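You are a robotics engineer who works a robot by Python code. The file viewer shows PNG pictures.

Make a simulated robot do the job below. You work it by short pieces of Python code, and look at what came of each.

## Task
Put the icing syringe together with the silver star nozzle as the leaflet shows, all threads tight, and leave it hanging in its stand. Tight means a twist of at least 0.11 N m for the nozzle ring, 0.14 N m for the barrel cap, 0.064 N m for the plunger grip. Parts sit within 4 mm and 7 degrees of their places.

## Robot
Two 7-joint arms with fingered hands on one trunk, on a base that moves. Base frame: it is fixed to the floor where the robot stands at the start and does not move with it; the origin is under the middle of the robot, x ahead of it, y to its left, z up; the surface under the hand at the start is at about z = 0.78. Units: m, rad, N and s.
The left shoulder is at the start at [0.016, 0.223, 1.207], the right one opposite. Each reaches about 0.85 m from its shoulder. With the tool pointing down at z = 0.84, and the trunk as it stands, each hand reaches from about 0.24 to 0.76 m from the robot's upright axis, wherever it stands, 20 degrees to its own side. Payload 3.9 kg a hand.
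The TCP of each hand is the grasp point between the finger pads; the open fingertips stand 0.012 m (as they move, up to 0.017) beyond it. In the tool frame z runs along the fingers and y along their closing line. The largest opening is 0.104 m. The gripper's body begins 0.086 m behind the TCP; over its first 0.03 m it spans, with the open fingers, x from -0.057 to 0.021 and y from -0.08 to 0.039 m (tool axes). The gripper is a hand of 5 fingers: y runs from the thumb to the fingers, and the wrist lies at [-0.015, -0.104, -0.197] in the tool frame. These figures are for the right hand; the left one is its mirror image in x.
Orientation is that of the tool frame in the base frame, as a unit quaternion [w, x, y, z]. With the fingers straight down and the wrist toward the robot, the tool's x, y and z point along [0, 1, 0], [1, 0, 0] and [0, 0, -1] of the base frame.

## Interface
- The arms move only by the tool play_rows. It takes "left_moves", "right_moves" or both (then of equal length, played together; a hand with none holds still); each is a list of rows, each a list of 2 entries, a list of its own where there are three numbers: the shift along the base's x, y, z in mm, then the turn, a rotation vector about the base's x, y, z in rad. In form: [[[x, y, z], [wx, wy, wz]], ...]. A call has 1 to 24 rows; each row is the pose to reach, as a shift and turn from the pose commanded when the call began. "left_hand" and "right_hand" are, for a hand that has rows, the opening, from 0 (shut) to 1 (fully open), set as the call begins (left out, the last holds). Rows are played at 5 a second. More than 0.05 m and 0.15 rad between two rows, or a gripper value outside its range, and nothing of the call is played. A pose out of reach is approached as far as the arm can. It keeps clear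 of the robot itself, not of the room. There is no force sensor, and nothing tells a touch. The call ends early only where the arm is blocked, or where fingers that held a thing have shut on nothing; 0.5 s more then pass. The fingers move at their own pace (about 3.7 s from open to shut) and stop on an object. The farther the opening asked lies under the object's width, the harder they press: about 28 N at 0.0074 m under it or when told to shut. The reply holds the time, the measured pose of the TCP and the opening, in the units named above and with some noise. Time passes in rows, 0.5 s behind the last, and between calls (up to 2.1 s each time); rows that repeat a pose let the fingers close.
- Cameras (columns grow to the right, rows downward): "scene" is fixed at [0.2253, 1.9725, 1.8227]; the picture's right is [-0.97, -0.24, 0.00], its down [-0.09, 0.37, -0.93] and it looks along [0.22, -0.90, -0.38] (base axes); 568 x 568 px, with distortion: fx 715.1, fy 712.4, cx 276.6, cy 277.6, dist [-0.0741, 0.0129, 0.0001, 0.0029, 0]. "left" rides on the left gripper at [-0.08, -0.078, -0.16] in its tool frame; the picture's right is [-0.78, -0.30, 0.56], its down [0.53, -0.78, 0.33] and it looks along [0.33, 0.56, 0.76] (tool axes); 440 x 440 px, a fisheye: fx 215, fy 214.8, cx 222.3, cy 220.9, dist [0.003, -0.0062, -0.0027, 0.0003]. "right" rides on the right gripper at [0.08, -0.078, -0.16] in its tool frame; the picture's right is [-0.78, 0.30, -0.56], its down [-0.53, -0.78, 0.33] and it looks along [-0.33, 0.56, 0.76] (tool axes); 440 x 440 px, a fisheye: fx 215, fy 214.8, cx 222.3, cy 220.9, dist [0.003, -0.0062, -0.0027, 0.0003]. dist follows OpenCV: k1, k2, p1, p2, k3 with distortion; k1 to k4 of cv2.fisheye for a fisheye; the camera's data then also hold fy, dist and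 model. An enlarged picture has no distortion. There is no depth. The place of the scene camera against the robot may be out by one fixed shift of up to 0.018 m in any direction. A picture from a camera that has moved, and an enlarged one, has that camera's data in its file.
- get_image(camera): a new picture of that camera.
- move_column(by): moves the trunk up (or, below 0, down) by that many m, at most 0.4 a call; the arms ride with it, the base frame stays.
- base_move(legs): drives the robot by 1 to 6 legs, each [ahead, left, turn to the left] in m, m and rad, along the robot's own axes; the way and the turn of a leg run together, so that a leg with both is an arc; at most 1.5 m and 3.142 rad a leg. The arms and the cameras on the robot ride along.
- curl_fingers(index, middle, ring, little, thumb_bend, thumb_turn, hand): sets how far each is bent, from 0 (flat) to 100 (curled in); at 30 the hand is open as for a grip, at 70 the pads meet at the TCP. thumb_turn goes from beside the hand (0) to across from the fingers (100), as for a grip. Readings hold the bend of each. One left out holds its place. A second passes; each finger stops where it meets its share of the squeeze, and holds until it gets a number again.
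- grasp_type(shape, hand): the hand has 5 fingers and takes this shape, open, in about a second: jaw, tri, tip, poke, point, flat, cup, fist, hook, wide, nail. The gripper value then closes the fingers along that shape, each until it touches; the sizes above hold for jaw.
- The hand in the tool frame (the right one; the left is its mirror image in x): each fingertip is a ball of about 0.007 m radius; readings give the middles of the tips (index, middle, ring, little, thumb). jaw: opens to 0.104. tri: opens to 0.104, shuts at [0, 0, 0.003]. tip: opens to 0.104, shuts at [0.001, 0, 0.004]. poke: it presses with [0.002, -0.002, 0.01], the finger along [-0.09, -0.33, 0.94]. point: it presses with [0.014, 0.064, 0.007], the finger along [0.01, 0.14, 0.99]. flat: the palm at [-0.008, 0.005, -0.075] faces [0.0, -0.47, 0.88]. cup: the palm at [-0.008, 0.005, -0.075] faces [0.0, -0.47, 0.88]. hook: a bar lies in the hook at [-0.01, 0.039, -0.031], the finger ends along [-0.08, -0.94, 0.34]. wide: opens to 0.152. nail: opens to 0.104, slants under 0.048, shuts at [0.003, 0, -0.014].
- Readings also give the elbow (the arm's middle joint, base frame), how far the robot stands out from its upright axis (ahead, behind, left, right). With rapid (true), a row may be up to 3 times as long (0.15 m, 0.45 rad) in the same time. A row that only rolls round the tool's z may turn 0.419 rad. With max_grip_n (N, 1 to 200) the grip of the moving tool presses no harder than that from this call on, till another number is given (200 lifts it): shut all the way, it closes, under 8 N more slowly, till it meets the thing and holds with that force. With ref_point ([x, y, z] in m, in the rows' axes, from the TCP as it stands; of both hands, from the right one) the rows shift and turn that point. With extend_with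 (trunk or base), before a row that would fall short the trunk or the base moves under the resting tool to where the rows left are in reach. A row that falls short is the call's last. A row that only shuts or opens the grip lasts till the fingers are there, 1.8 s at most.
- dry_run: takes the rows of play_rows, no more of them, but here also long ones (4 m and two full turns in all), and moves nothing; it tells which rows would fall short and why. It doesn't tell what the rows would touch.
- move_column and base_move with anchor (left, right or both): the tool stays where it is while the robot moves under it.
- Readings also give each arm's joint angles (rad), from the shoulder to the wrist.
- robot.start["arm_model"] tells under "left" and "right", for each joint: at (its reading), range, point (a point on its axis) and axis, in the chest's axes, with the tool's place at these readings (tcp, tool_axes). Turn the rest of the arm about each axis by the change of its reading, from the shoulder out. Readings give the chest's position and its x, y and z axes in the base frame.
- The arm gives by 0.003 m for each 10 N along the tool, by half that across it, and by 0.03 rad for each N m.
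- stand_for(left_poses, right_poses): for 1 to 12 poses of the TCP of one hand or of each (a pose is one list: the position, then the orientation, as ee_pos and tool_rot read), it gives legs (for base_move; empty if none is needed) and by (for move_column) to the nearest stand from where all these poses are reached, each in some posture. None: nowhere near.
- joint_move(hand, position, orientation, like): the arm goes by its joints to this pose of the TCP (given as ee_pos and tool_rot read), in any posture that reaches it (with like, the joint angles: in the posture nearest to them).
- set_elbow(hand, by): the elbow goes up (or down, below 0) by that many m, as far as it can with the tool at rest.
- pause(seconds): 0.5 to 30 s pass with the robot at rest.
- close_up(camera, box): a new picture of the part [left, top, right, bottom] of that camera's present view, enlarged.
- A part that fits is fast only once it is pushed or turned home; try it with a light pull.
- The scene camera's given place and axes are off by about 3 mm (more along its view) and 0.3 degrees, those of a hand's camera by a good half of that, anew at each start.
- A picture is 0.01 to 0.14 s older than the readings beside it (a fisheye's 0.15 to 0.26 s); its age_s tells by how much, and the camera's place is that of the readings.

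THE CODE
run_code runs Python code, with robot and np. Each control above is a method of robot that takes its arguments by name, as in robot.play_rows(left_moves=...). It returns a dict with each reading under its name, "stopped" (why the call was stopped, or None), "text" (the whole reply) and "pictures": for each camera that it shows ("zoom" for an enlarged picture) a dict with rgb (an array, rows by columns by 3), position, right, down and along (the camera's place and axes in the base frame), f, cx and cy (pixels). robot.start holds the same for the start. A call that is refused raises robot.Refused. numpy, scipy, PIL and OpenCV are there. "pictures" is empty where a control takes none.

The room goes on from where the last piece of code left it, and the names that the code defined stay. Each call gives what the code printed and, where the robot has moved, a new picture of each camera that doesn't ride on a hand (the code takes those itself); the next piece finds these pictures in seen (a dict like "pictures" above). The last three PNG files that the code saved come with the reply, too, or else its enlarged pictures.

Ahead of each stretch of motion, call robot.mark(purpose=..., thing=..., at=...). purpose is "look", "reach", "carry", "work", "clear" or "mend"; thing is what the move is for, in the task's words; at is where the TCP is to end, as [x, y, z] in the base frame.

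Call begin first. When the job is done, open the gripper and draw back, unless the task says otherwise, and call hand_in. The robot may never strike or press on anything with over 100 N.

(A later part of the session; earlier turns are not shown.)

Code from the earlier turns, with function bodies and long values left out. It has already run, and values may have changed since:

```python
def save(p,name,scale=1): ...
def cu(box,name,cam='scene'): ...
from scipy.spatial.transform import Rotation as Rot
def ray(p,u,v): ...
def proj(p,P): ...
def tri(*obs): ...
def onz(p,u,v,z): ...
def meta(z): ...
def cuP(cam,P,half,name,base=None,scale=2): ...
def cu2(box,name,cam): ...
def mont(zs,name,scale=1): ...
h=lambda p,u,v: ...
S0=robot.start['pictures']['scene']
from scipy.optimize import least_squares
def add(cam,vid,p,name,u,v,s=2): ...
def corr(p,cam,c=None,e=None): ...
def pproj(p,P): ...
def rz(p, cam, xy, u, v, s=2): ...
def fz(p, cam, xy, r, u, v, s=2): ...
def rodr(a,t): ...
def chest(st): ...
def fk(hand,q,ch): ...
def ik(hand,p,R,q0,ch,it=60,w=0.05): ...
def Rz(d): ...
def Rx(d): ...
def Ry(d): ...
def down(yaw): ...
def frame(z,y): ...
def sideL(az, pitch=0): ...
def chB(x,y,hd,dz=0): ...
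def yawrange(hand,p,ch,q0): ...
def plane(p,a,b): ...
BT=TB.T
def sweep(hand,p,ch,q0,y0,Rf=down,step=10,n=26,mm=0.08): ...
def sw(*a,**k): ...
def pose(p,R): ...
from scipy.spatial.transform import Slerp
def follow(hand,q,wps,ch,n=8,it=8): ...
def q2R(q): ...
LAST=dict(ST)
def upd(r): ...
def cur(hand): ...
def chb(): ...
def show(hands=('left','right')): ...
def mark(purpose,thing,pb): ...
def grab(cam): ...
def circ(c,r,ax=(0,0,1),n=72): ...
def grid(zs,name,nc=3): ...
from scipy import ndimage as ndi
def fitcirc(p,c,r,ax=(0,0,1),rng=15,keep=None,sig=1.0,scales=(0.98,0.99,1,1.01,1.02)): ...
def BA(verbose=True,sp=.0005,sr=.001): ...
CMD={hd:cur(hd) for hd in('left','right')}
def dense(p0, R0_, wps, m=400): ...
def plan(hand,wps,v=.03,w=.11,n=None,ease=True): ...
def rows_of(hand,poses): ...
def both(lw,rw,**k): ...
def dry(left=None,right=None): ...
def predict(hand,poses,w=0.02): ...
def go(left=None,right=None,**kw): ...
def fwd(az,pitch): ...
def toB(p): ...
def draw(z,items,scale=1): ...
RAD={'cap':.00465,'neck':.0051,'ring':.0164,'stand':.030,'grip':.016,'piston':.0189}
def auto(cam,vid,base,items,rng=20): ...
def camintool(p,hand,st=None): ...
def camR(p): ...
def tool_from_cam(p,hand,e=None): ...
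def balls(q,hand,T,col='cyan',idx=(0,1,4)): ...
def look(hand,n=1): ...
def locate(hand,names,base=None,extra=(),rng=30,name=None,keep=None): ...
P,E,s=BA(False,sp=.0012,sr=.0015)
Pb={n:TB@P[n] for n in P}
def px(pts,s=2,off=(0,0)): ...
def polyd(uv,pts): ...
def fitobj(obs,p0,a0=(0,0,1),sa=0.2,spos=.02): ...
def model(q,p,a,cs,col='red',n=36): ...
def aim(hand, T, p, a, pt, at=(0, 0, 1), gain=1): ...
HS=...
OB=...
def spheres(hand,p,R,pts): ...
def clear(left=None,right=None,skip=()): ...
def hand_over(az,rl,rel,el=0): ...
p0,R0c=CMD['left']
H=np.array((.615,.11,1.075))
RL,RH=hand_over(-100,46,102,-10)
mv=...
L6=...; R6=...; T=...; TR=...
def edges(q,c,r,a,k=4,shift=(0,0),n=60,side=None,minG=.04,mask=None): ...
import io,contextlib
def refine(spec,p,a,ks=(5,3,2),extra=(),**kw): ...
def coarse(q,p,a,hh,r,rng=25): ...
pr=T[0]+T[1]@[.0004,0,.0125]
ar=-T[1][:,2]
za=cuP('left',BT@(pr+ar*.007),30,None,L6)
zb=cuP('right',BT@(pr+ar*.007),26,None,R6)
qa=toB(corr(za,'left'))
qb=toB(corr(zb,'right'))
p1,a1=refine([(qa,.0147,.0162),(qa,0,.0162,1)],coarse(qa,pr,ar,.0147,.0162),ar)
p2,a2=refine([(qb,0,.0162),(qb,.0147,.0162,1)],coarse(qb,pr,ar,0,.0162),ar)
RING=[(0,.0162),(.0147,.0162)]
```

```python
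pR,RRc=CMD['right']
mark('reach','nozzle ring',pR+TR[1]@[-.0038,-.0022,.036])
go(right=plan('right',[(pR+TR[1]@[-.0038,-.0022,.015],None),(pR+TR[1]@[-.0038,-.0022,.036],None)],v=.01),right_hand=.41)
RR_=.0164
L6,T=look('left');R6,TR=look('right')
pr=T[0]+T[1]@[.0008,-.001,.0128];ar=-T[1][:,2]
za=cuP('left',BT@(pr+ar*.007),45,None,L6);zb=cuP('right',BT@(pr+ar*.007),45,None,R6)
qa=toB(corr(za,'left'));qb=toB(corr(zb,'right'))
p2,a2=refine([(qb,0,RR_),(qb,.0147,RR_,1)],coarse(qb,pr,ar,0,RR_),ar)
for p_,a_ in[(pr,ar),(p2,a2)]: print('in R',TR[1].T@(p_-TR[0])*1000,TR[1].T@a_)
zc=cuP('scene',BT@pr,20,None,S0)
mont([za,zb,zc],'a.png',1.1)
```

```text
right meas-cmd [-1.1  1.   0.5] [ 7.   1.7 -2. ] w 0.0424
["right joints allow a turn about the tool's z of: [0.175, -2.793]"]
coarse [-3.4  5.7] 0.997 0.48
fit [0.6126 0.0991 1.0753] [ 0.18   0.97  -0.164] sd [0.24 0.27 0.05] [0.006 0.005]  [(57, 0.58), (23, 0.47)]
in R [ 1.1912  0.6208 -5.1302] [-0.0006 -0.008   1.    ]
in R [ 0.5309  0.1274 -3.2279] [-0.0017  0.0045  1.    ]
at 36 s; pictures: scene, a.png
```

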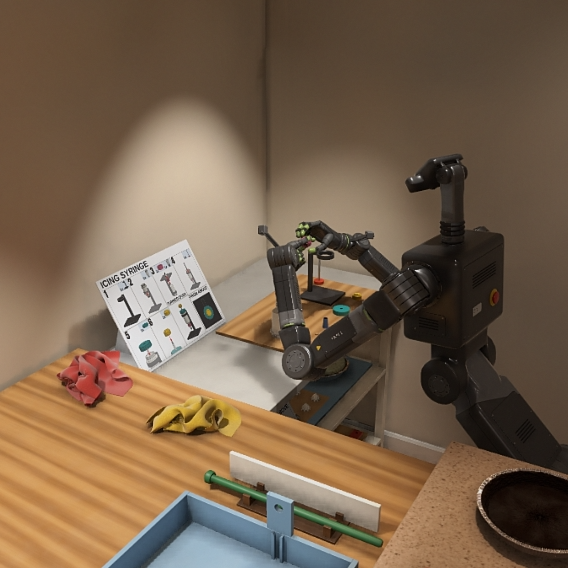

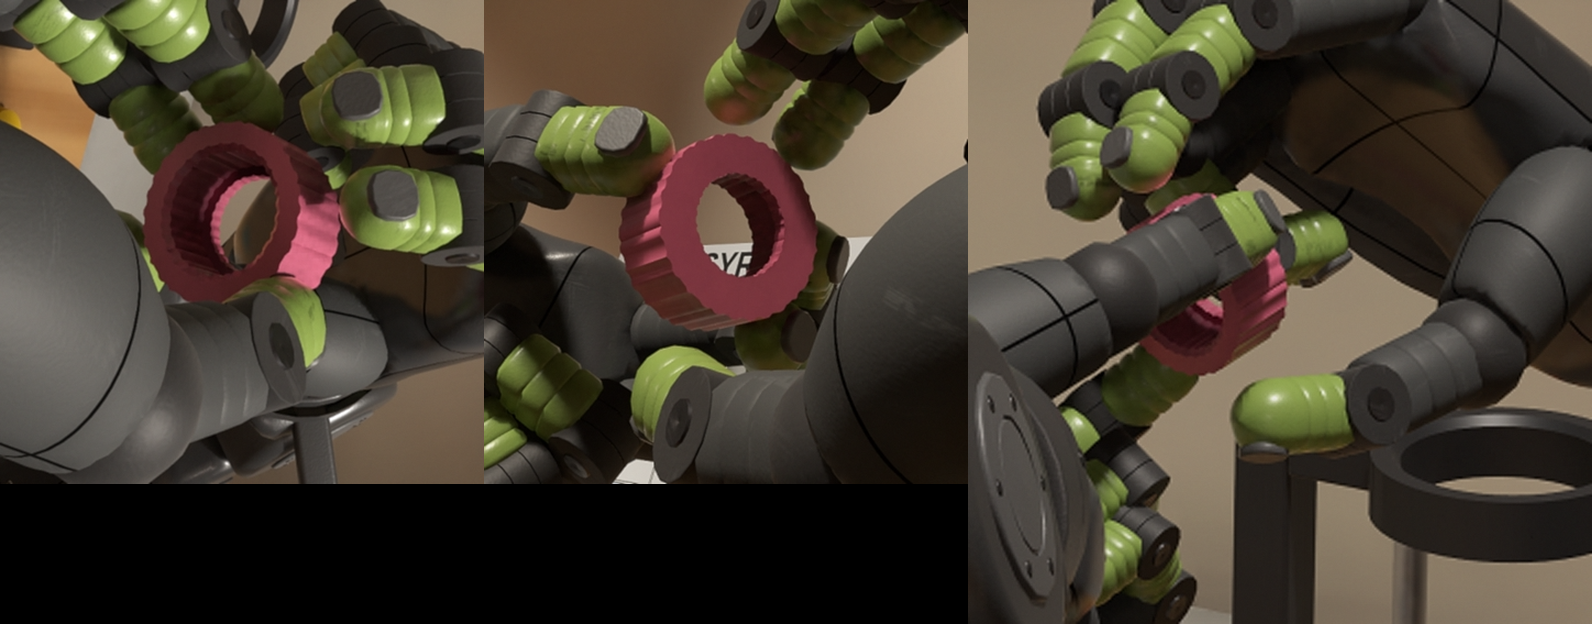

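```python
go(right=[CMD['right']],right_hand=0.0,max_grip_n=10);show(['right'])
if .02<LAST['right_grip_width']<.034:
    mark('clear','nozzle ring',CMD['left'][0])
    go(left=[CMD['left']],left_hand=.45);show()
pL,RLc=CMD['left'];pR,RRc=CMD['right'];nk=Pb['neck']
def mid(Ra,Rb,t): return Slerp([0,1],Rot.from_matrix([Ra,Rb]))(t).as_matrix()
for az,pt in[(-90,18),(-105,18),(-75,18)]:
    RG=sideL(az,pt);G=np.r_[nk[:2],.852]-RG[:,2]*.0035
    mv=both([(pL-RLc[:,2]*.07,RLc),(G-RG[:,2]*.11+[0,0,.15],mid(RLc,RG,.5)),(G-RG[:,2]*.10+[0,0,.01],RG),(G-RG[:,2]*.04,RG)],[(pR,RRc),(pR+[0,0,0],mid(RRc,down(85),.3)),(np.r_[nk[0]-.01,nk[1]-.04,1.04],mid(RRc,down(85),.85)),(np.r_[nk[:2],.99],down(85))],v=.028,w=.11)
    print(az,pt);clear(**mv);dry(**mv)
```

```text
right meas-cmd [-0.9  1.1  0.7] [ 7.   1.7 -2. ] w 0.0236
["right joints allow a turn about the tool's z of: [0.175, -2.793]"]
t 37.7 stopped None base [0.1553, 0.1305, -0.458] chest [0.1114 0.1718 1.1051]
right p [0.6145 0.1013 1.0736] z [ 0.173  0.971 -0.167] y [0.577 0.038 0.816] w 0.0236 elbow [ 0.287 -0.144  0.838]
   q [0.67, 0.208, -0.279, 1.775, 1.791, -0.74, -0.33] bend [60.0, 61.0, 98.0, 99.0, 60.0, 100.0]
   tips [[9.6, 20.0, 4.5], [-9.0, 18.2, 3.6], [-24.8, -7.0, -60.0], [-36.0, -7.8, -65.9], [0.4, -22.3, 3.0]]
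left meas-cmd [ 0.4  1.7 -0.3] [2.  1.7 0.4] w 0.0455
["left joints allow a turn about the tool's z of: [1.047, -2.094]"]
t 39.4 stopped None base [0.1553, 0.1305, -0.458] chest [0.1114 0.1718 1.1051]
left p [0.6154 0.1117 1.0747] z [-0.17  -0.97   0.172] y [ 0.661 -0.242 -0.71 ] w 0.0455 elbow [0.417 0.469 0.884]
   q [0.817, 0.393, -0.293, 1.958, 1.29, -1.237, 2.03] bend [52.0, 52.0, 96.0, 97.0, 53.0, 100.0]
   tips [[-9.5, 29.8, 3.9], [9.2, 30.5, 3.3], [24.7, -6.8, -56.7], [37.1, -8.1, -63.2], [-0.3, -32.2, 3.1]]
right p [0.6145 0.1012 1.0736] z [ 0.173  0.971 -0.167] y [0.577 0.038 0.816] w 0.0249 elbow [ 0.286 -0.146  0.84 ]
   q [0.668, 0.209, -0.279, 1.775, 1.791, -0.74, -0.33] bend [60.0, 62.0, 100.0, 100.0, 59.0, 100.0]
   tips [[9.6, 20.0, 4.5], [-9.0, 18.2, 3.6], [-25.3, -5.0, -65.0], [-36.8, -6.2, -69.7], [0.4, -22.3, 3.0]]
-90 18
{'l:table': (22, 11, 0), 'l:counter': (43, 11, 9), 'l:barrel': (46, 3, 16), 'l:bflange': (53, 10, 16), 'l:bnoz': (52, 2, 2), 'r:stand': (42, 7, 0)}
   left n 17 err/margin/travel [0.    0.565 2.002] q [ 0.22  0.5  -0.01  1.88  1.31 -0.84  0.64]
   right n 17 err/margin/travel [0.    0.362 1.757] q [ 1.56 -0.04 -1.    1.04  1.55 -1.47 -0.63]
dry: ['every row is in reach']
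-105 18
{'l:table': (19, 13, 16), 'l:barrel': (46, 3, 16), 'l:bflange': (53, 10, 16), 'l:bnoz': (51, 2, 2), 'r:stand': (42, 7, 0)}
   left n 17 err/margin/travel [0.    0.565 2.109] q [ 0.41  0.49 -0.03  1.62  1.58 -1.1   0.34]
   right n 17 err/margin/travel [0.    0.362 1.757] q [ 1.56 -0.04 -1.    1.04  1.55 -1.47 -0.63]
dry: ['every row is in reach']
-75 18
{'l:table': (22, 11, 0), 'l:counter': (26, 11, 9), 'l:barrel': (46, 3, 16), 'l:bflange': (53, 10, 16), 'l:bnoz': (52, 2, 2), 'r:stand': (42, 7, 0)}
   left n 17 err/margin/travel [0.    0.339 2.096] q [ 0.08  0.46 -0.04  2.09  0.79 -0.69  1.1 ]
   right n 17 err/margin/travel [0.    0.362 1.757] q [ 1.56 -0.04 -1.    1.04  1.55 -1.47 -0.63]
dry: ['every row is in reach']
at 39 s; pictures: scene
```

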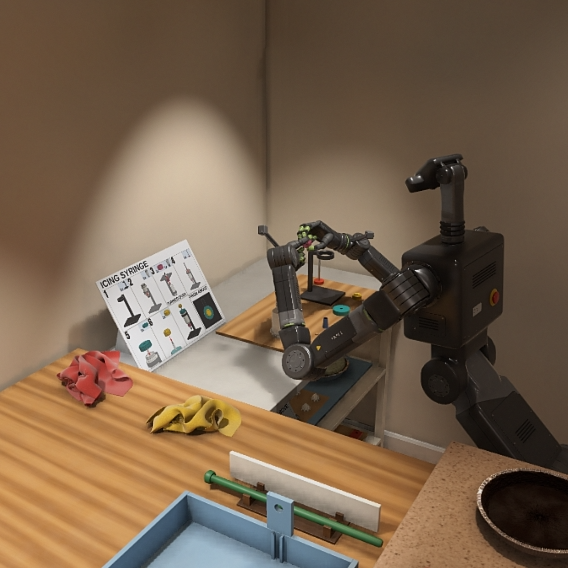

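```python
RG=sideL(-88,20);G=np.r_[nk[:2],.853]-RG[:,2]*.0035
lw=plan('left',[(pL-RLc[:,2]*.07,RLc),(G-RG[:,2]*.075+[0,0,.15],mid(RLc,RG,.6)),(G-RG[:,2]*.07+[0,0,.01],RG),(G-RG[:,2]*.035,RG)],v=.025,w=.1,n=21)
rw=[(pR,RRc)]*4+plan('right',[(pR+[0,0.01,0],mid(RRc,down(85),.3)),(np.r_[nk[0]-.01,nk[1]-.04,1.04],mid(RRc,down(85),.85)),(np.r_[nk[:2],.975],down(85))],v=.028,w=.11,n=17)
mv=dict(left=lw,right=rw);clear(**mv)
q=np.array(LAST['left_joint angles'])
for p_,R_ in lw[::3]:
    q,e,m,pts=ik('left',p_,R_,q,chb(),12,0);print(p_.round(3),pts[3].round(3),pts[5].round(3))
print(max(Rot.from_matrix(a[1]@b[1].T).magnitude() for a,b in zip(rw[1:],rw[:-1])))
if dry(**mv):
    mark('carry','nozzle ring',nk+[0,0,-.003])
    go(**mv,left_hand=.68);show()
    L7,eL,T=locate('left',['cap','grip','stand','shoulder'],keep='L7')
    R7,eR,TR=locate('right',['cap','grip','stand','shoulder'])
    print(T[0]-CMD['left'][0],TR[0]-CMD['right'][0])
    mont([L7,R7],'a.png',1.5)
```

```text
{'l:table': (21, 11, 0), 'l:counter': (43, 11, 12), 'l:barrel': (42, 3, 20), 'l:bflange': (50, 10, 20), 'l:bnoz': (51, 2, 3), 'r:stand': (42, 7, 0), 'hands': (60, 3, 0)}
   left n 21 err/margin/travel [0.    0.529 1.8  ] q [ 0.22  0.57 -0.09  1.93  1.22 -0.75  0.78]
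   right n 21 err/margin/travel [0.    0.369 1.75 ] q [ 1.53 -0.03 -1.01  1.06  1.53 -1.45 -0.64]
[0.616 0.118 1.074] [0.415 0.473 0.882] [0.57  0.335 1.103]
[0.625 0.17  1.063] [0.399 0.508 0.882] [0.575 0.385 1.096]
[0.632 0.223 1.049] [0.378 0.542 0.885] [0.572 0.434 1.091]
[0.637 0.262 1.03 ] [0.354 0.566 0.883] [0.562 0.467 1.08 ]
[0.64  0.284 0.986] [0.319 0.575 0.866] [0.549 0.481 1.04 ]
[0.64  0.283 0.931] [0.285 0.566 0.844] [0.537 0.474 0.985]
[0.641 0.264 0.879] [0.264 0.546 0.824] [0.53  0.451 0.932]
0.10086697436493906
dry: ['every row is in reach']
left meas-cmd [0.1 2.6 0. ] [-3.6 -0.6 -1.2] w 0.0729
right meas-cmd [ 1.   0.8 -0.1] [ 4.4 -3.6 -1.8] w 0.0249
["left joints allow a turn about the tool's z of: [3.142, -2.618]", "right joints allow a turn about the tool's z of: [2.443, -0.524]"]
t 44.1 stopped None base [0.1553, 0.1305, -0.458] chest [0.1108 0.1729 1.106 ]
left p [0.6413 0.2531 0.8662] z [ 0.032 -0.94  -0.339] y [0.999 0.034 0.001] w 0.0729 elbow [0.261 0.537 0.818]
   q [0.202, 0.518, -0.031, 1.932, 1.218, -0.813, 0.733] bend [43.0, 43.0, 95.0, 96.0, 42.0, 99.0]
   tips [[-9.4, 42.1, 4.3], [9.2, 42.6, 3.9], [24.6, -6.2, -55.1], [37.6, -8.7, -61.4], [-0.1, -42.9, 3.7]]
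right p [0.6435 0.2151 0.9749] z [ 0.004  0.004 -1.   ] y [0.089 0.996 0.005] w 0.0249 elbow [ 0.436 -0.084  1.063]
   q [1.527, -0.026, -1.019, 1.073, 1.539, -1.44, -0.621] bend [60.0, 62.0, 100.0, 100.0, 59.0, 100.0]
   tips [[9.6, 20.0, 4.5], [-9.0, 18.2, 3.6], [-25.3, -5.0, -65.0], [-36.8, -6.2, -69.7], [0.4, -22.3, 3.0]]
  cap [-0.8 -0.6] 0.997 0.65 ;  grip [-1.1  0. ] 1.005 0.44 ;  stand [-4.1 -0.2] 1.007 0.52 ;  shoulder [-0.6 -2.2] 1.015 0.51 ;
  e [-0.2  0.7 -0.6  2.6  1.   0.7] res [-0.2 -0.1 -0.3 -0.1  1.1  0.  -0.1  0.2]
cap out of view
grip out of view
stand out of view
  shoulder [16.5  3.8] 1.004 0.48 ;
  e [-2.4 -0.5 -0.1  0.4 -0.9  0.3] res [-0.1 -0.1]
[0.0008 0.001  0.0001] [-0.0029  0.0009  0.0009]
at 44 s; pictures: scene, a.png
```

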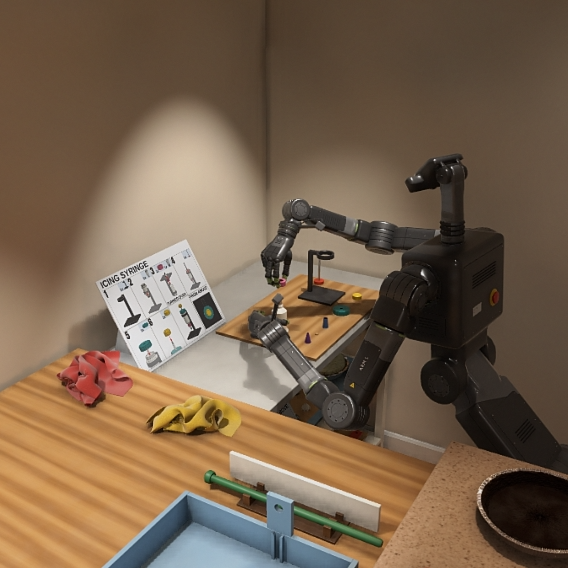

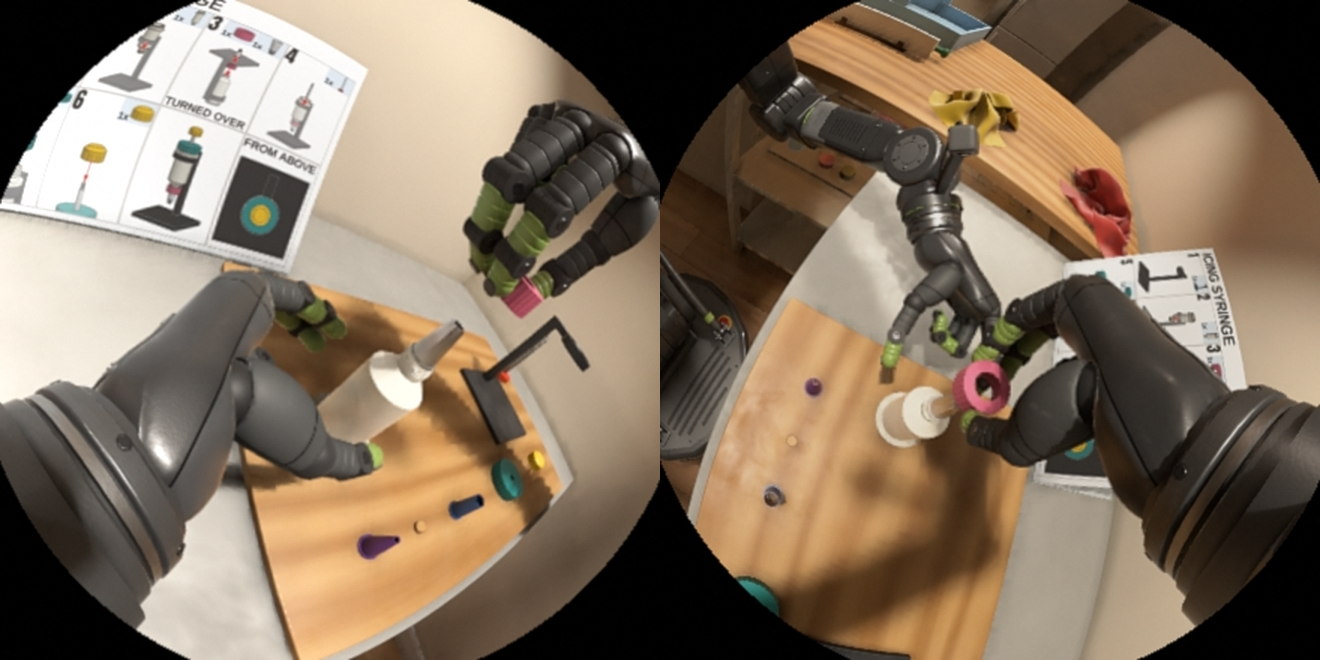

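```python
def ringfit(name='a.png',tgt=None,sc=1.3,guess=None):
    global L7,eL,T,R7,eR,TR,za,zb,qa,qb
    b=io.StringIO()
    with contextlib.redirect_stdout(b):
        L7,eL,T=locate('left',['cap','grip','stand','shoulder']);R7,eR,TR=locate('right',['shoulder'])
    print(b.getvalue().replace('\n',' '))
    pr=TR[0]+TR[1]@RIN[0];ar=TR[1]@RIN[1]
    za=cuP('left',BT@(pr+ar*.012),36,None,L7);zb=cuP('right',BT@(pr+ar*.012),36,None,R7)
    qa=toB(corr(za,'left',e=eL));qb=toB(corr(zb,'right',e=eR))
    p2,a2=refine([(qb,0,RR_),(qb,.0147,RR_,1),(qb,0,.0091)],coarse(qb,pr,ar,0,RR_),ar)
    print('in R',TR[1].T@(p2-TR[0])*1000,TR[1].T@a2,'mouth-neck',(p2+a2*.0147-Pb['neck'])*1000)
    mont([draw(z,model(q,p2,a2,[(0,RR_),(.0147,RR_)],'lime')+model(q,Pb['neck'],(0,0,1),[(-.0283,.0224),(.0278,.0055),(-.0043,.0102)],'blue'),sc) for z,q in[(za,qa),(zb,qb)]],name)
    return p2,a2
RIN=(np.array([.0005,0,-.0032]),np.array([0,0,1.]))
p2,a2=ringfit('b.png')
offL=T[0]-CMD['left'][0]
g=aim('right',TR,p2+a2*.0147,-a2,nk+[0,0,.034])
mark('reach','barrel',G)
mv=both([(G-offL,RG)],[g],v=.009)
go(**mv,left_hand=.55)
p2,a2=ringfit()
print('barrel in L',T[1].T@(np.r_[nk[:2],.853]-T[0])*1000);show(['left'])
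```

```text
cap [-0.8 -0.6] 0.997 0.65 ;  grip [-1.1  0. ] 1.005 0.44 ;  stand [-4.1 -0.2] 1.006 0.52 ;  shoulder [-0.5 -2.2] 1.015 0.51 ;   e [-0.2  0.7 -0.6  2.6  0.9  0.7] res [-0.2 -0.1 -0.3 -0.1  1.  -0.  -0.1  0.2]   shoulder [16.5  3.8] 1.004 0.48 ;   e [-2.4 -0.5 -0.1  0.4 -0.9  0.3] res [-0.1 -0.1] 
coarse [ 2.8 -3.9] 1.009 0.49
fit [0.6385 0.2152 0.9807] [ 0.031 -0.005 -1.   ] sd [0.14 0.11 0.26] [0.005 0.004]  [(48, 0.64), (16, 0.64), (58, 0.4)]
in R [ 1.073  -0.0271 -4.8397] [-0.0306 -0.0091  0.9995] mouth-neck [-3.5312  0.8467 58.0216]
left meas-cmd [-0.4  1.4 -1.7] [-3.6  1.4 -1.1] w 0.0565
right meas-cmd [-0.4  1.1  0.8] [ 4.4 -7.9 -1.8] w 0.0234
["left joints allow a turn about the tool's z of: [3.316, -2.443]", "right joints allow a turn about the tool's z of: [2.443, -0.524]"]
  cap [-3.8 -5. ] 1.001 0.66 ;  grip [-2.1 -3.7] 1.006 0.44 ;  stand [-2.8 -5.8] 0.996 0.55 ;  shoulder [ -9.3 -11.6] 1.019 0.51 ;   e [1.5 2.1 0.8 1.9 0.1 0.4] res [ 0.  -0.3 -0.2 -0.2  0.4  0.5  0.   0.2]   shoulder [17.2  0.4] 1.005 0.52 ;   e [-2.5 -0.1 -0.2  0.  -0.8  0.2] res [-0.1 -0. ] 
coarse [1.8 2. ] 1.014 0.47
fit [0.6423 0.2141 0.9564] [-0.001  0.004 -1.   ] sd [0.12 0.11 0.25] [0.005 0.004]  [(50, 0.58), (20, 0.84), (59, 0.36)]
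in R [ 0.9915 -0.9925 -4.9664] [-0.0246 -0.0012  0.9997] mouth-neck [-0.1942 -0.1185 33.7091]
barrel in L [-1.0848  0.8838  2.3637]
t 46.4 stopped None base [0.1553, 0.1305, -0.458] chest [0.111  0.1729 1.1059]
left p [0.6412 0.2179 0.8524] z [ 0.031 -0.94  -0.339] y [ 0.999  0.034 -0.001] w 0.0565 elbow [0.262 0.515 0.817]
   q [0.222, 0.447, -0.103, 1.92, 1.108, -0.787, 0.766] bend [48.0, 48.0, 95.0, 96.0, 49.0, 100.0]
   tips [[-9.3, 34.9, 3.7], [8.4, 35.8, 3.7], [24.6, -6.2, -55.1], [36.3, -8.0, -62.1], [0.2, -37.0, 2.9]]
at 46 s; pictures: scene, b.png, a.png
```

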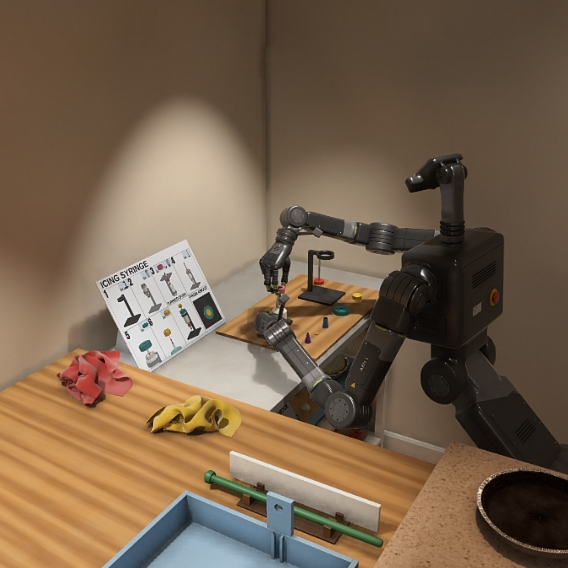

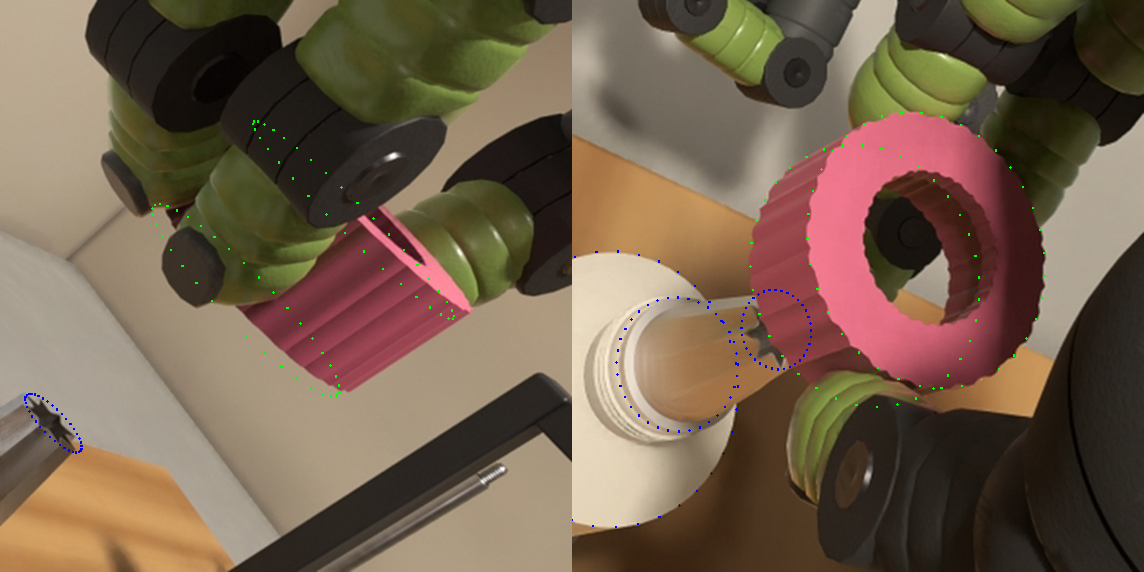

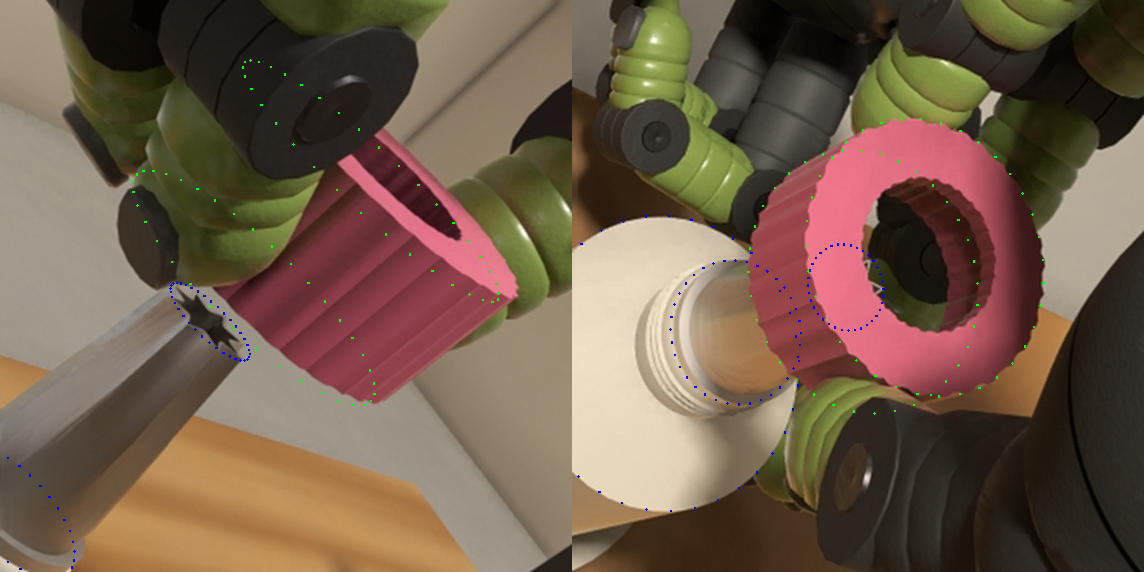

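```python
g=(CMD['left'][0]+T[1]@[-.0008,.0012,-.0008],CMD['left'][1])
go(left=[g]*5,left_hand=0.0,max_grip_n=22);show(['left'])
p2,a2=ringfit('b.png')
z1=cuP('left',P['neck']+[0,0,-.02],75,None,L7);z2=cuP('right',P['neck']+[0,0,-.03],55,None,R7);z3=cuP('scene',P['neck']+[0,0,-.02],36,None,S0)
mont([z1,z2,z3],'a.png',1.1)
```

```text
left meas-cmd [-0.5  1.5 -0.8] [-3.6 -0.6 -1.2] w 0.0376
["left joints allow a turn about the tool's z of: [3.316, -2.443]"]
t 47.9 stopped None base [0.1553, 0.1305, -0.458] chest [0.111  0.1729 1.1059]
left p [0.6423 0.2186 0.8543] z [ 0.032 -0.94  -0.339] y [0.999 0.034 0.001] w 0.0376 elbow [0.267 0.512 0.808]
   q [0.229, 0.447, -0.103, 1.918, 1.108, -0.791, 0.77] bend [56.0, 57.0, 98.0, 99.0, 55.0, 100.0]
   tips [[-8.1, 24.8, 4.1], [8.7, 24.5, 3.6], [25.3, -6.3, -60.0], [36.6, -6.6, -65.9], [-0.5, -28.0, 3.4]]
  cap [-13.3   0.7] 0.998 0.65 ;  grip [-12.8   0.7] 1.001 0.44 ;  stand [-10.9   2.1] 0.997 0.53 ;  shoulder [-12.6  12. ] 1.03 0.48 ;   e [ 1.6 -2.1 -0.9 -1.5  1.4  2.4] res [-0.3  1.1  0.4 -0.8 -0.2  0.5  0.2 -0.7]   shoulder [ 6.7 -8.5] 1.007 0.52 ;   e [-0.9  1.1 -0.3 -0.6 -0.5  0. ] res [-0.1  0.1] 
coarse [1.5 1.7] 1.013 0.47
fit [0.6444 0.2133 0.9568] [-0.002  0.006 -1.   ] sd [0.12 0.1  0.24] [0.005 0.004]  [(50, 0.73), (20, 0.61), (60, 0.29)]
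in R [ 0.8652 -0.8232 -4.6331] [-0.0227  0.0004  0.9997] mouth-neck [ 1.8276 -0.9148 34.0831]
at 48 s; pictures: scene, b.png, a.png
```

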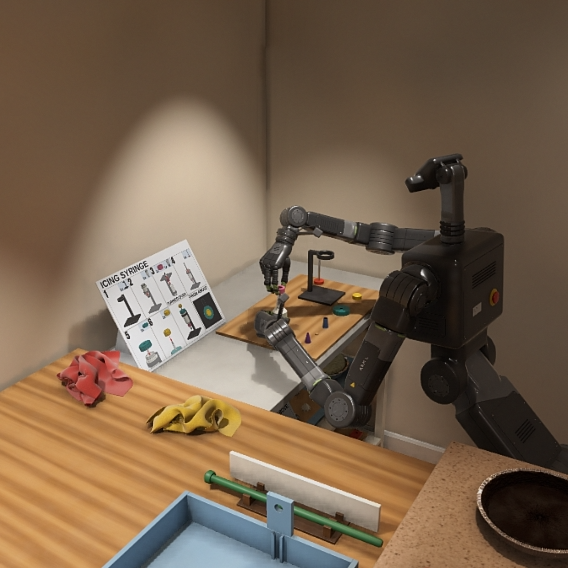

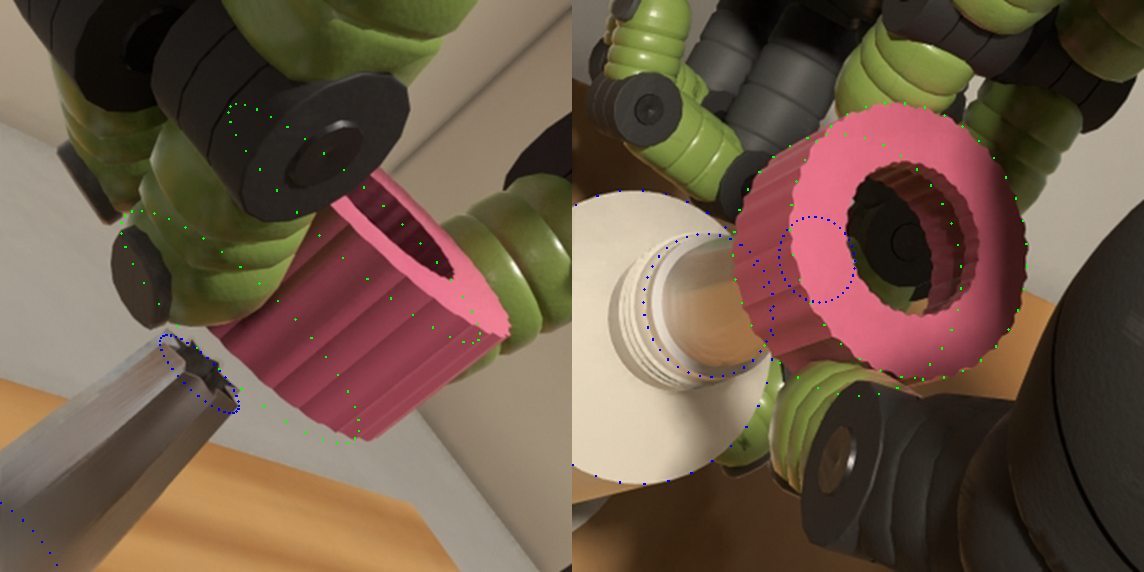

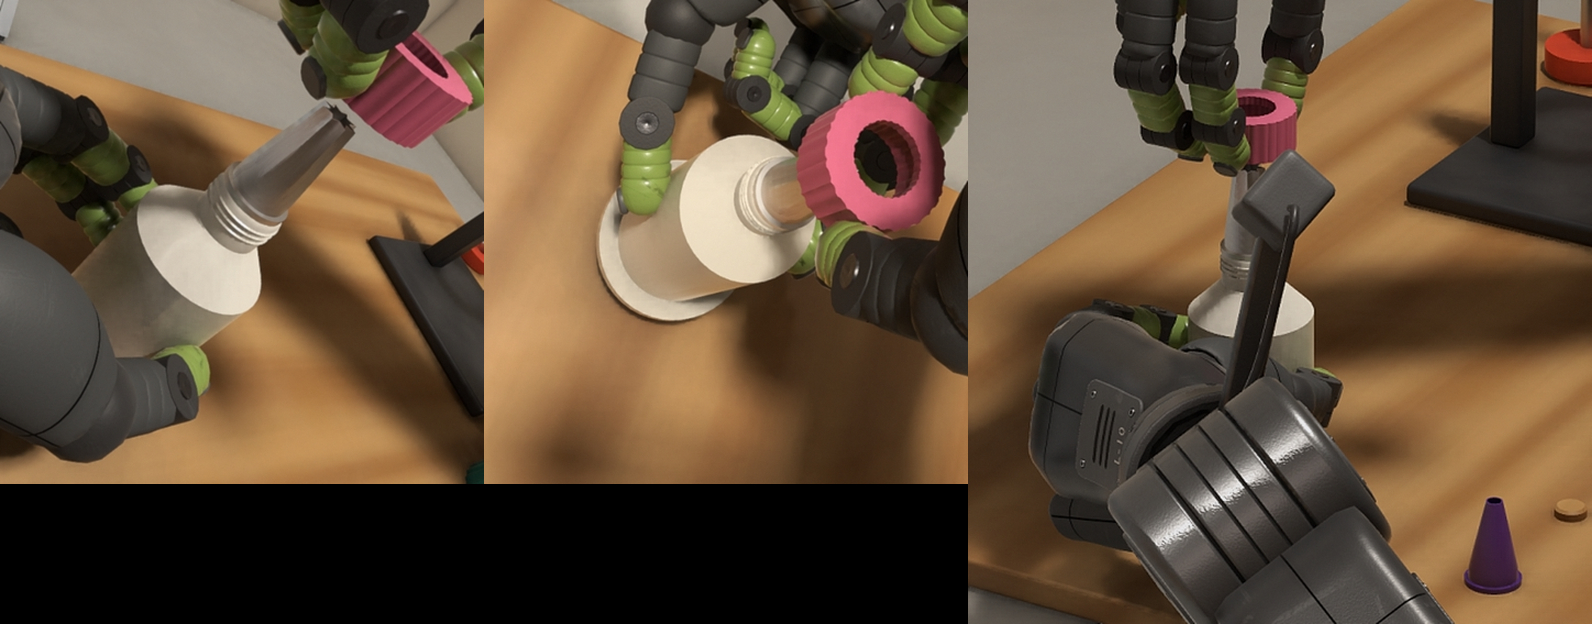

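```python
def quiet(f,*a,**k):
    with contextlib.redirect_stdout(io.StringIO()): return f(*a,**k)
def polyd(uv,pts):
    a=uv;d=np.roll(uv,-1,0)-a;w=pts[:,None]-a[None]
    t=np.clip((w*d).sum(2)/(d*d).sum(1),0,1);w=w-t[...,None]*d;dist=np.linalg.norm(w,axis=2);i=dist.argmin(1);j=np.arange(len(pts))
    return dist[j,i]*np.sign(d[i,0]*w[j,i,1]-d[i,1]*w[j,i,0])
RAD.update(purple=.0030,blue=.0064)
def marks(cam,base,names,rng=30):
    o=[]
    for n in names:
        u,v=proj(base,P[n])[0]
        if cam!='scene' and (np.hypot(u-222,v-221)>222 or min(u,v)<8 or max(u,v)>432 or (P[n]-base['position'])@base['along']<0): continue
        hf=max(14,int(215*RAD[n]/np.linalg.norm(P[n]-base['position'])*1.3+4))
        z=cuP(cam,P[n],hf,None,base);q=corr(z,cam);c,s_,sc=fitcirc(q,P[n],RAD[n],rng=rng)
        if abs(s_-1)<(.04 if RAD[n]>.01 else .12) and sc>.33: o.append((cam,z,None,n,0,c[None]))
    return o
def see(cam,z,obj,p,a,cs,rng=25,sa=.03):
    # cs: (h, r[, side[, mask]]); first circle is used for the coarse search
    q=toB(corr(z,cam));a=np.array(a,float)
    if rng: p=quiet(coarse,q,p,a,cs[0][0],cs[0][1],rng)
    p,a=quiet(refine,[(q,)+tuple(c) for c in cs],p,a,sa=sa,spos=.003)
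    return [(cam,z,obj,c[0],c[1],edges(q,p+c[0]*a,c[1],a,2,side=c[2] if len(c)>2 else None,mask=c[3] if len(c)>3 else None)) for c in cs]
def joint(objs,obs,sa={},sr=.01,prior=None):
    obs=[o for o in obs if len(o[5])];names=list(objs);cams=sorted({o[0] for o in obs});rk=sorted({(o[2],o[4]) for o in obs if o[2] and o[4]>0})
    def un(x):
        O={}
        for i,n in enumerate(names):
            a0=np.array(objs[n][1],float);u=np.cross(a0,[1,0,0] if abs(a0[0])<.9 else [0,1,0]);u/=np.linalg.norm(u);v=np.cross(a0,u);y=x[5*i:5*i+5];a=a0+y[3]*u+y[4]*v
            O[n]=(objs[n][0]+y[:3],a/np.linalg.norm(a))
        k=5*len(names);return O,{c:x[k+6*i:k+6*i+6] for i,c in enumerate(cams)},dict(zip(rk,x[k+6*len(cams):]))
    def f(x,sep=False):
        O,Ec,S=un(x);r=[]
        for cam,z,n,hh,rad,pts in obs:
            q=toB(corr(z,cam,e=Ec[cam]))
            if n is None: r.append(2*(pproj(q,Pb[hh])[0]-pts[0]));continue
            p,a=O[n]
            if rad==0: r.append(2*(pproj(q,p+hh*a)[0]-pts[0]));continue
            rad=rad*(1+S[(n,rad)])
            if hh is None:
                t=[]
                for w in pts:
                    o,d=ray(q,*w);nn=np.cross(d,a);nn/=np.linalg.norm(nn);t.append((abs(nn@(p-o))-rad)*q['f']/((p-o)@q['along']))
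                r.append(np.array(t))
            else: r.append(polyd(pproj(q,circ(p+hh*a,rad,a,90)),pts)*min(1,np.sqrt(16/len(pts))))
        if sep: return r
        for i,n in enumerate(names): r.append(np.r_[x[5*i:5*i+3]/.01,x[5*i+3:5*i+5]/sa.get(n,.05)])
        for c in cams: r.append(Ec[c]/(np.array([.0013]*3+[.0015]*3) if c!='scene' else np.array([.0003]*3+[.00005]*3)))
        r.append(np.array(list(S.values()))/sr)
        if prior: r.append(prior(O))
        return np.concatenate(r)
    n=5*len(names)+6*len(cams)+len(rk)
    s=least_squares(f,np.zeros(n),x_scale=1e-3,loss='soft_l1',max_nfev=40);O,Ec,S=un(s.x)
    for k in O: print(k,O[k][0],O[k][1].round(3))
    print('  rad',{k[0]+str(round(k[1]*1000,1)):round(float(k[1]*(1+v)*1000),2) for k,v in S.items()},{c:(v*1000).round(1).tolist() for c,v in Ec.items()})
    print('  rms',[(o[0][0],o[2] or o[3],round(float(np.sqrt(np.mean(r**2))),1)) for o,r in zip(obs,f(s.x,True))])
    return O,Ec
def over(views,O,Ec,M,name,sc=1.3,obs=()):
    cols=['blue','lime','red','yellow','cyan'];ims=[]
    for cam,z in views:
        q=toB(corr(z,cam,e=Ec.get(cam)));it=[]
        for i,n in enumerate(M): it+=model(q,*O[n],M[n],cols[i])
        ims.append(draw(z,it,sc*440/z['rgb'].shape[0]))
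    mont(ims,name)
UP=np.array([0,0,1.])
z1=cuP('left',P['neck']+[0,0,-.02],42,None,L7);z2=cuP('right',P['neck']+[0,0,-.04],36,None,R7);z3=cuP('scene',P['neck']+[0,0,.015],18,None,S0)
ob=marks('left',L7,['cap','grip','stand','purple','blue'])+marks('right',R7,['purple','blue'])
ob+=see('left',z1,'bar',nk,UP,[(-.0283,.0224)])+see('right',z2,'bar',nk,UP,[(-.0283,.0224),(-.0949,.0289,1)])
ob+=see('right',zb,'ring',p2,a2,[(0,RR_),(.0147,RR_,1),(0,.0091)])
ob+=[('left',za,'ring',0,RR_,px([(335,200),(380,250),(425,291),(470,323),(503,336),(511,325),(478,276),(425,214),(385,176)],1.3)),('left',za,'ring',.0147,RR_,px([(215,329),(245,363),(290,404),(335,431),(365,441)],1.3))]
O,Ec=joint({'bar':(nk,UP),'ring':(p2,a2)},ob,sa={'bar':.01})
MB=[(-.0283,.0224),(.0278,.0055),(-.0043,.0102)];MR=[(0,RR_),(.0147,RR_)]
over([('left',za),('right',zb),('scene',z3)],O,Ec,{'bar':MB,'ring':MR},'a.png')
print('mouth-neck',(O['ring'][0]+O['ring'][1]*.0147-O['bar'][0])*1000)
```

```text
bar [0.6408 0.2149 0.9077] [0.009 0.009 1.   ]
ring [0.6419 0.2132 0.9578] [ 0.002  0.014 -1.   ]
  rad {'bar22.4': 22.57, 'bar28.9': 29.12, 'ring9.1': 9.08, 'ring16.4': 16.36} {'left': [1.4, -0.1, 0.2, 0.6, 2.9, -0.6], 'right': [-3.1, -0.1, -1.8, -0.1, 3.2, -0.7]}
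  rms [('l', 'cap', 0.7), ('l', 'grip', 0.2), ('l', 'stand', 1.7), ('l', 'purple', 0.5), ('l', 'blue', 4.3), ('r', 'blue', 0.1), ('l', 'bar', 0.3), ('r', 'bar', 0.1), ('r', 'bar', 0.5), ('r', 'ring', 0.5), ('r', 'ring', 0.7), ('r', 'ring', 0.3), ('l', 'ring', 1.5), ('l', 'ring', 1.8)]
mouth-neck [ 1.1282 -1.5708 35.3747]
at 48 s; pictures: a.png
```

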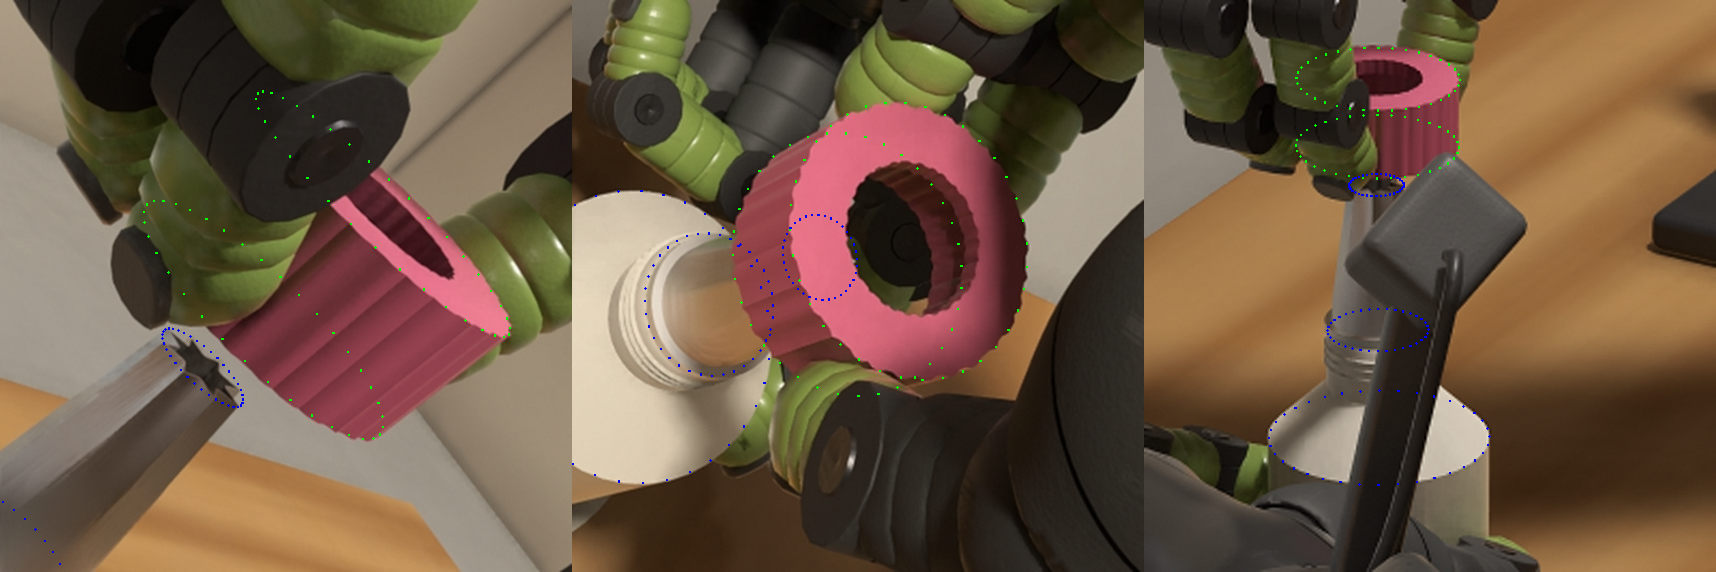

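```python
TR=tool_from_cam(R7,'right',Ec['right']);bp,ba=O['bar'];rp,ra=O['ring']
RIN=(TR[1].T@(rp-TR[0]),TR[1].T@ra);print(RIN)
mark('carry','nozzle ring',bp+[0,0,-.003])
g1=aim('right',TR,rp+ra*.0147,-ra,bp+ba*.026,ba);g2=aim('right',TR,rp+ra*.0147,-ra,bp+ba*.0005,ba)
go(right=plan('right',[g1,g2],v=.006))
def ringlook(name='a.png',manual=()):
    global L7,R7,za,zb,z3,O,Ec,TR,T,ob
    L7=grab('left');R7=grab('right');TR=tool_from_cam(R7,'right');bp,ba=O['bar']
    rp=TR[0]+TR[1]@RIN[0];ra=TR[1]@RIN[1]
    za=cuP('left',BT@(bp+[0,0,-.004]),54,None,L7);zb=cuP('right',BT@(bp+[0,0,-.012]),40,None,R7);z3=cuP('scene',BT@(bp+[0,0,.005]),16,None,S0)
    ob=marks('left',L7,['cap','grip','stand','purple'])+marks('right',R7,['purple','blue'])
    ob+=see('left',za,'bar',bp,ba,[(-.0283,.0225,1)])+see('right',zb,'bar',bp,ba,[(-.0283,.0225,1)])
    ob+=see('right',zb,'ring',rp,ra,[(0,RR_),(.0147,RR_,1)])+see('left',za,'ring',rp,ra,[(0,RR_),(.0147,RR_,1)])
    O,Ec=joint({'bar':(bp,ba),'ring':(rp,ra)},ob,sa={'bar':.005,'ring':.02})
    over([('left',za),('right',zb),('scene',z3)],O,Ec,{'bar':MB,'ring':MR},name)
    TR=tool_from_cam(R7,'right',Ec['right']);T=tool_from_cam(L7,'left',Ec['left'])
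    print('mouth-neck',(O['ring'][0]+O['ring'][1]*.0147-O['bar'][0])*1000,'in R',TR[1].T@(O['ring'][0]-TR[0])*1000,TR[1].T@O['ring'][1])
MB=[(-.0283,.0225),(.0278,.0055)]
ringlook()
```

```text
(array([ 0.001 , -0.001 , -0.0049]), array([-0.0226,  0.0073,  0.9997]))
right meas-cmd [-1.9 -0.3  1.5] [ 8.  -4.9 -1.6] w 0.0234
["right joints allow a turn about the tool's z of: [2.443, -0.524]"]
bar [0.6403 0.2155 0.9087] [0.008 0.008 1.   ]
ring [0.6406 0.2144 0.925 ] [-0.009 -0.014 -1.   ]
  rad {'bar22.5': 22.52, 'ring16.4': 16.43} {'left': [1.8, -0.3, -0.8, 2.9, 2.7, 2.8], 'right': [0.1, -0.6, -3.1, 0.2, -0.1, -2.0]}
  rms [('l', 'cap', 0.3), ('l', 'grip', 0.9), ('l', 'stand', 1.5), ('l', 'purple', 0.0), ('r', 'purple', 0.3), ('r', 'blue', 0.3), ('l', 'bar', 0.3), ('r', 'bar', 0.2), ('r', 'ring', 0.5), ('r', 'ring', 0.8), ('l', 'ring', 0.4), ('l', 'ring', 0.7)]
mouth-neck [ 0.1731 -1.2872  1.5246] in R [ 0.8788 -0.9422 -4.7342] [-0.0277 -0.0028  0.9996]
at 50 s; pictures: scene, a.png
```

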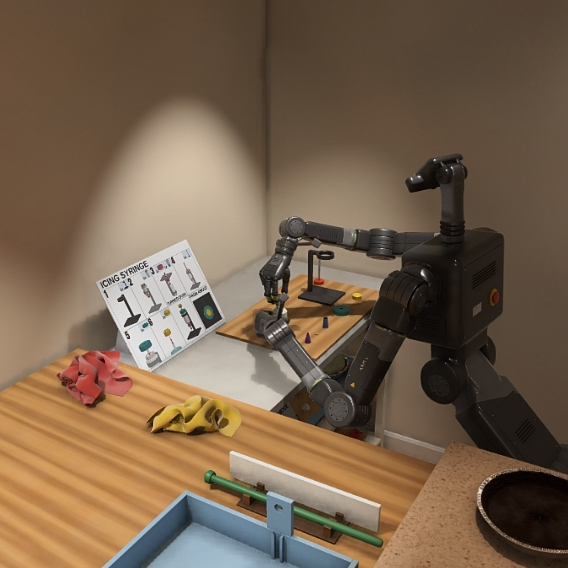

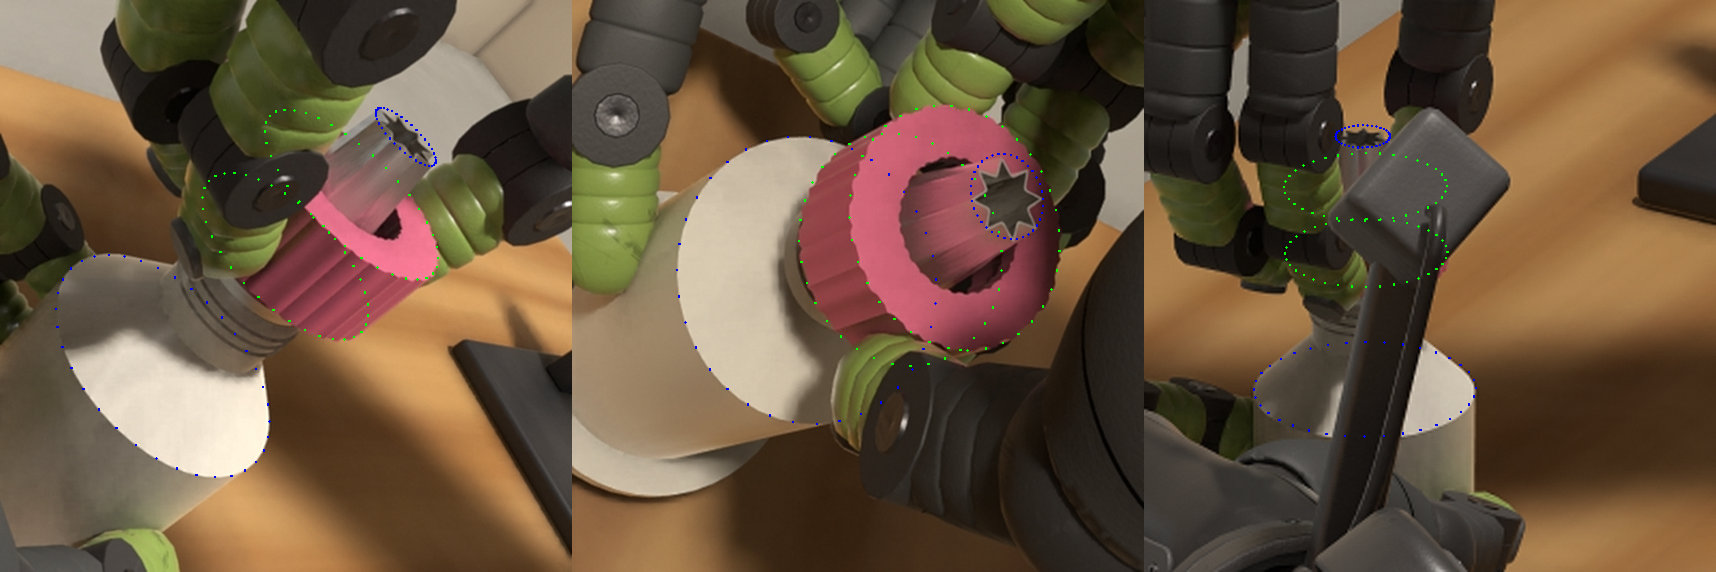

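```python
bp,ba=O['bar'];rp,ra=O['ring']
g1=aim('right',TR,rp+ra*.0147,-ra,bp-ba*.0005,ba,gain=.5);g2=aim('right',TR,rp+ra*.0147,-ra,bp-ba*.009,ba,gain=.5)
go(right=plan('right',[g1,g2],v=.0025))
ringlook();show(['right'])
```

```text
right meas-cmd [-1.2  0.5  0.4] [ 3.2 -4.4 -1.6] w 0.0235
["right joints allow a turn about the tool's z of: [2.443, -0.524]"]
bar [0.6407 0.2156 0.9085] [0.009 0.006 1.   ]
ring [0.641  0.2162 0.9148] [-0.014 -0.014 -1.   ]
  rad {'bar22.5': 22.69, 'ring16.4': 16.36} {'left': [1.6, -0.8, -0.6, 0.6, 1.6, 0.6], 'right': [-0.4, -0.1, -3.5, 0.8, -1.2, -1.9]}
  rms [('l', 'cap', 0.9), ('l', 'grip', 0.1), ('l', 'stand', 0.8), ('l', 'purple', 0.2), ('r', 'purple', 0.6), ('r', 'blue', 0.3), ('l', 'bar', 0.6), ('r', 'bar', 0.5), ('r', 'ring', 0.5), ('r', 'ring', 0.7), ('l', 'ring', 0.5), ('l', 'ring', 0.7)]
mouth-neck [ 0.0567  0.3322 -8.478 ] in R [ 1.0058 -1.005  -4.8511] [-0.0246 -0.0031  0.9997]
t 51.4 stopped None base [0.1553, 0.1305, -0.458] chest [0.1109 0.1728 1.1059]
right p [0.6439 0.2169 0.9059] z [-0.037 -0.012 -0.999] y [ 0.089  0.996 -0.015] w 0.0235 elbow [ 0.436 -0.082  1.038]
   q [1.45, -0.026, -1.119, 1.028, 1.555, -1.354, -0.682] bend [60.0, 62.0, 100.0, 100.0, 60.0, 100.0]
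   tips [[8.9, 19.2, 3.7], [-9.0, 18.2, 3.6], [-25.5, -4.2, -65.9], [-36.6, -5.5, -71.1], [0.4, -22.3, 3.0]]
at 51 s; pictures: scene, a.png
```

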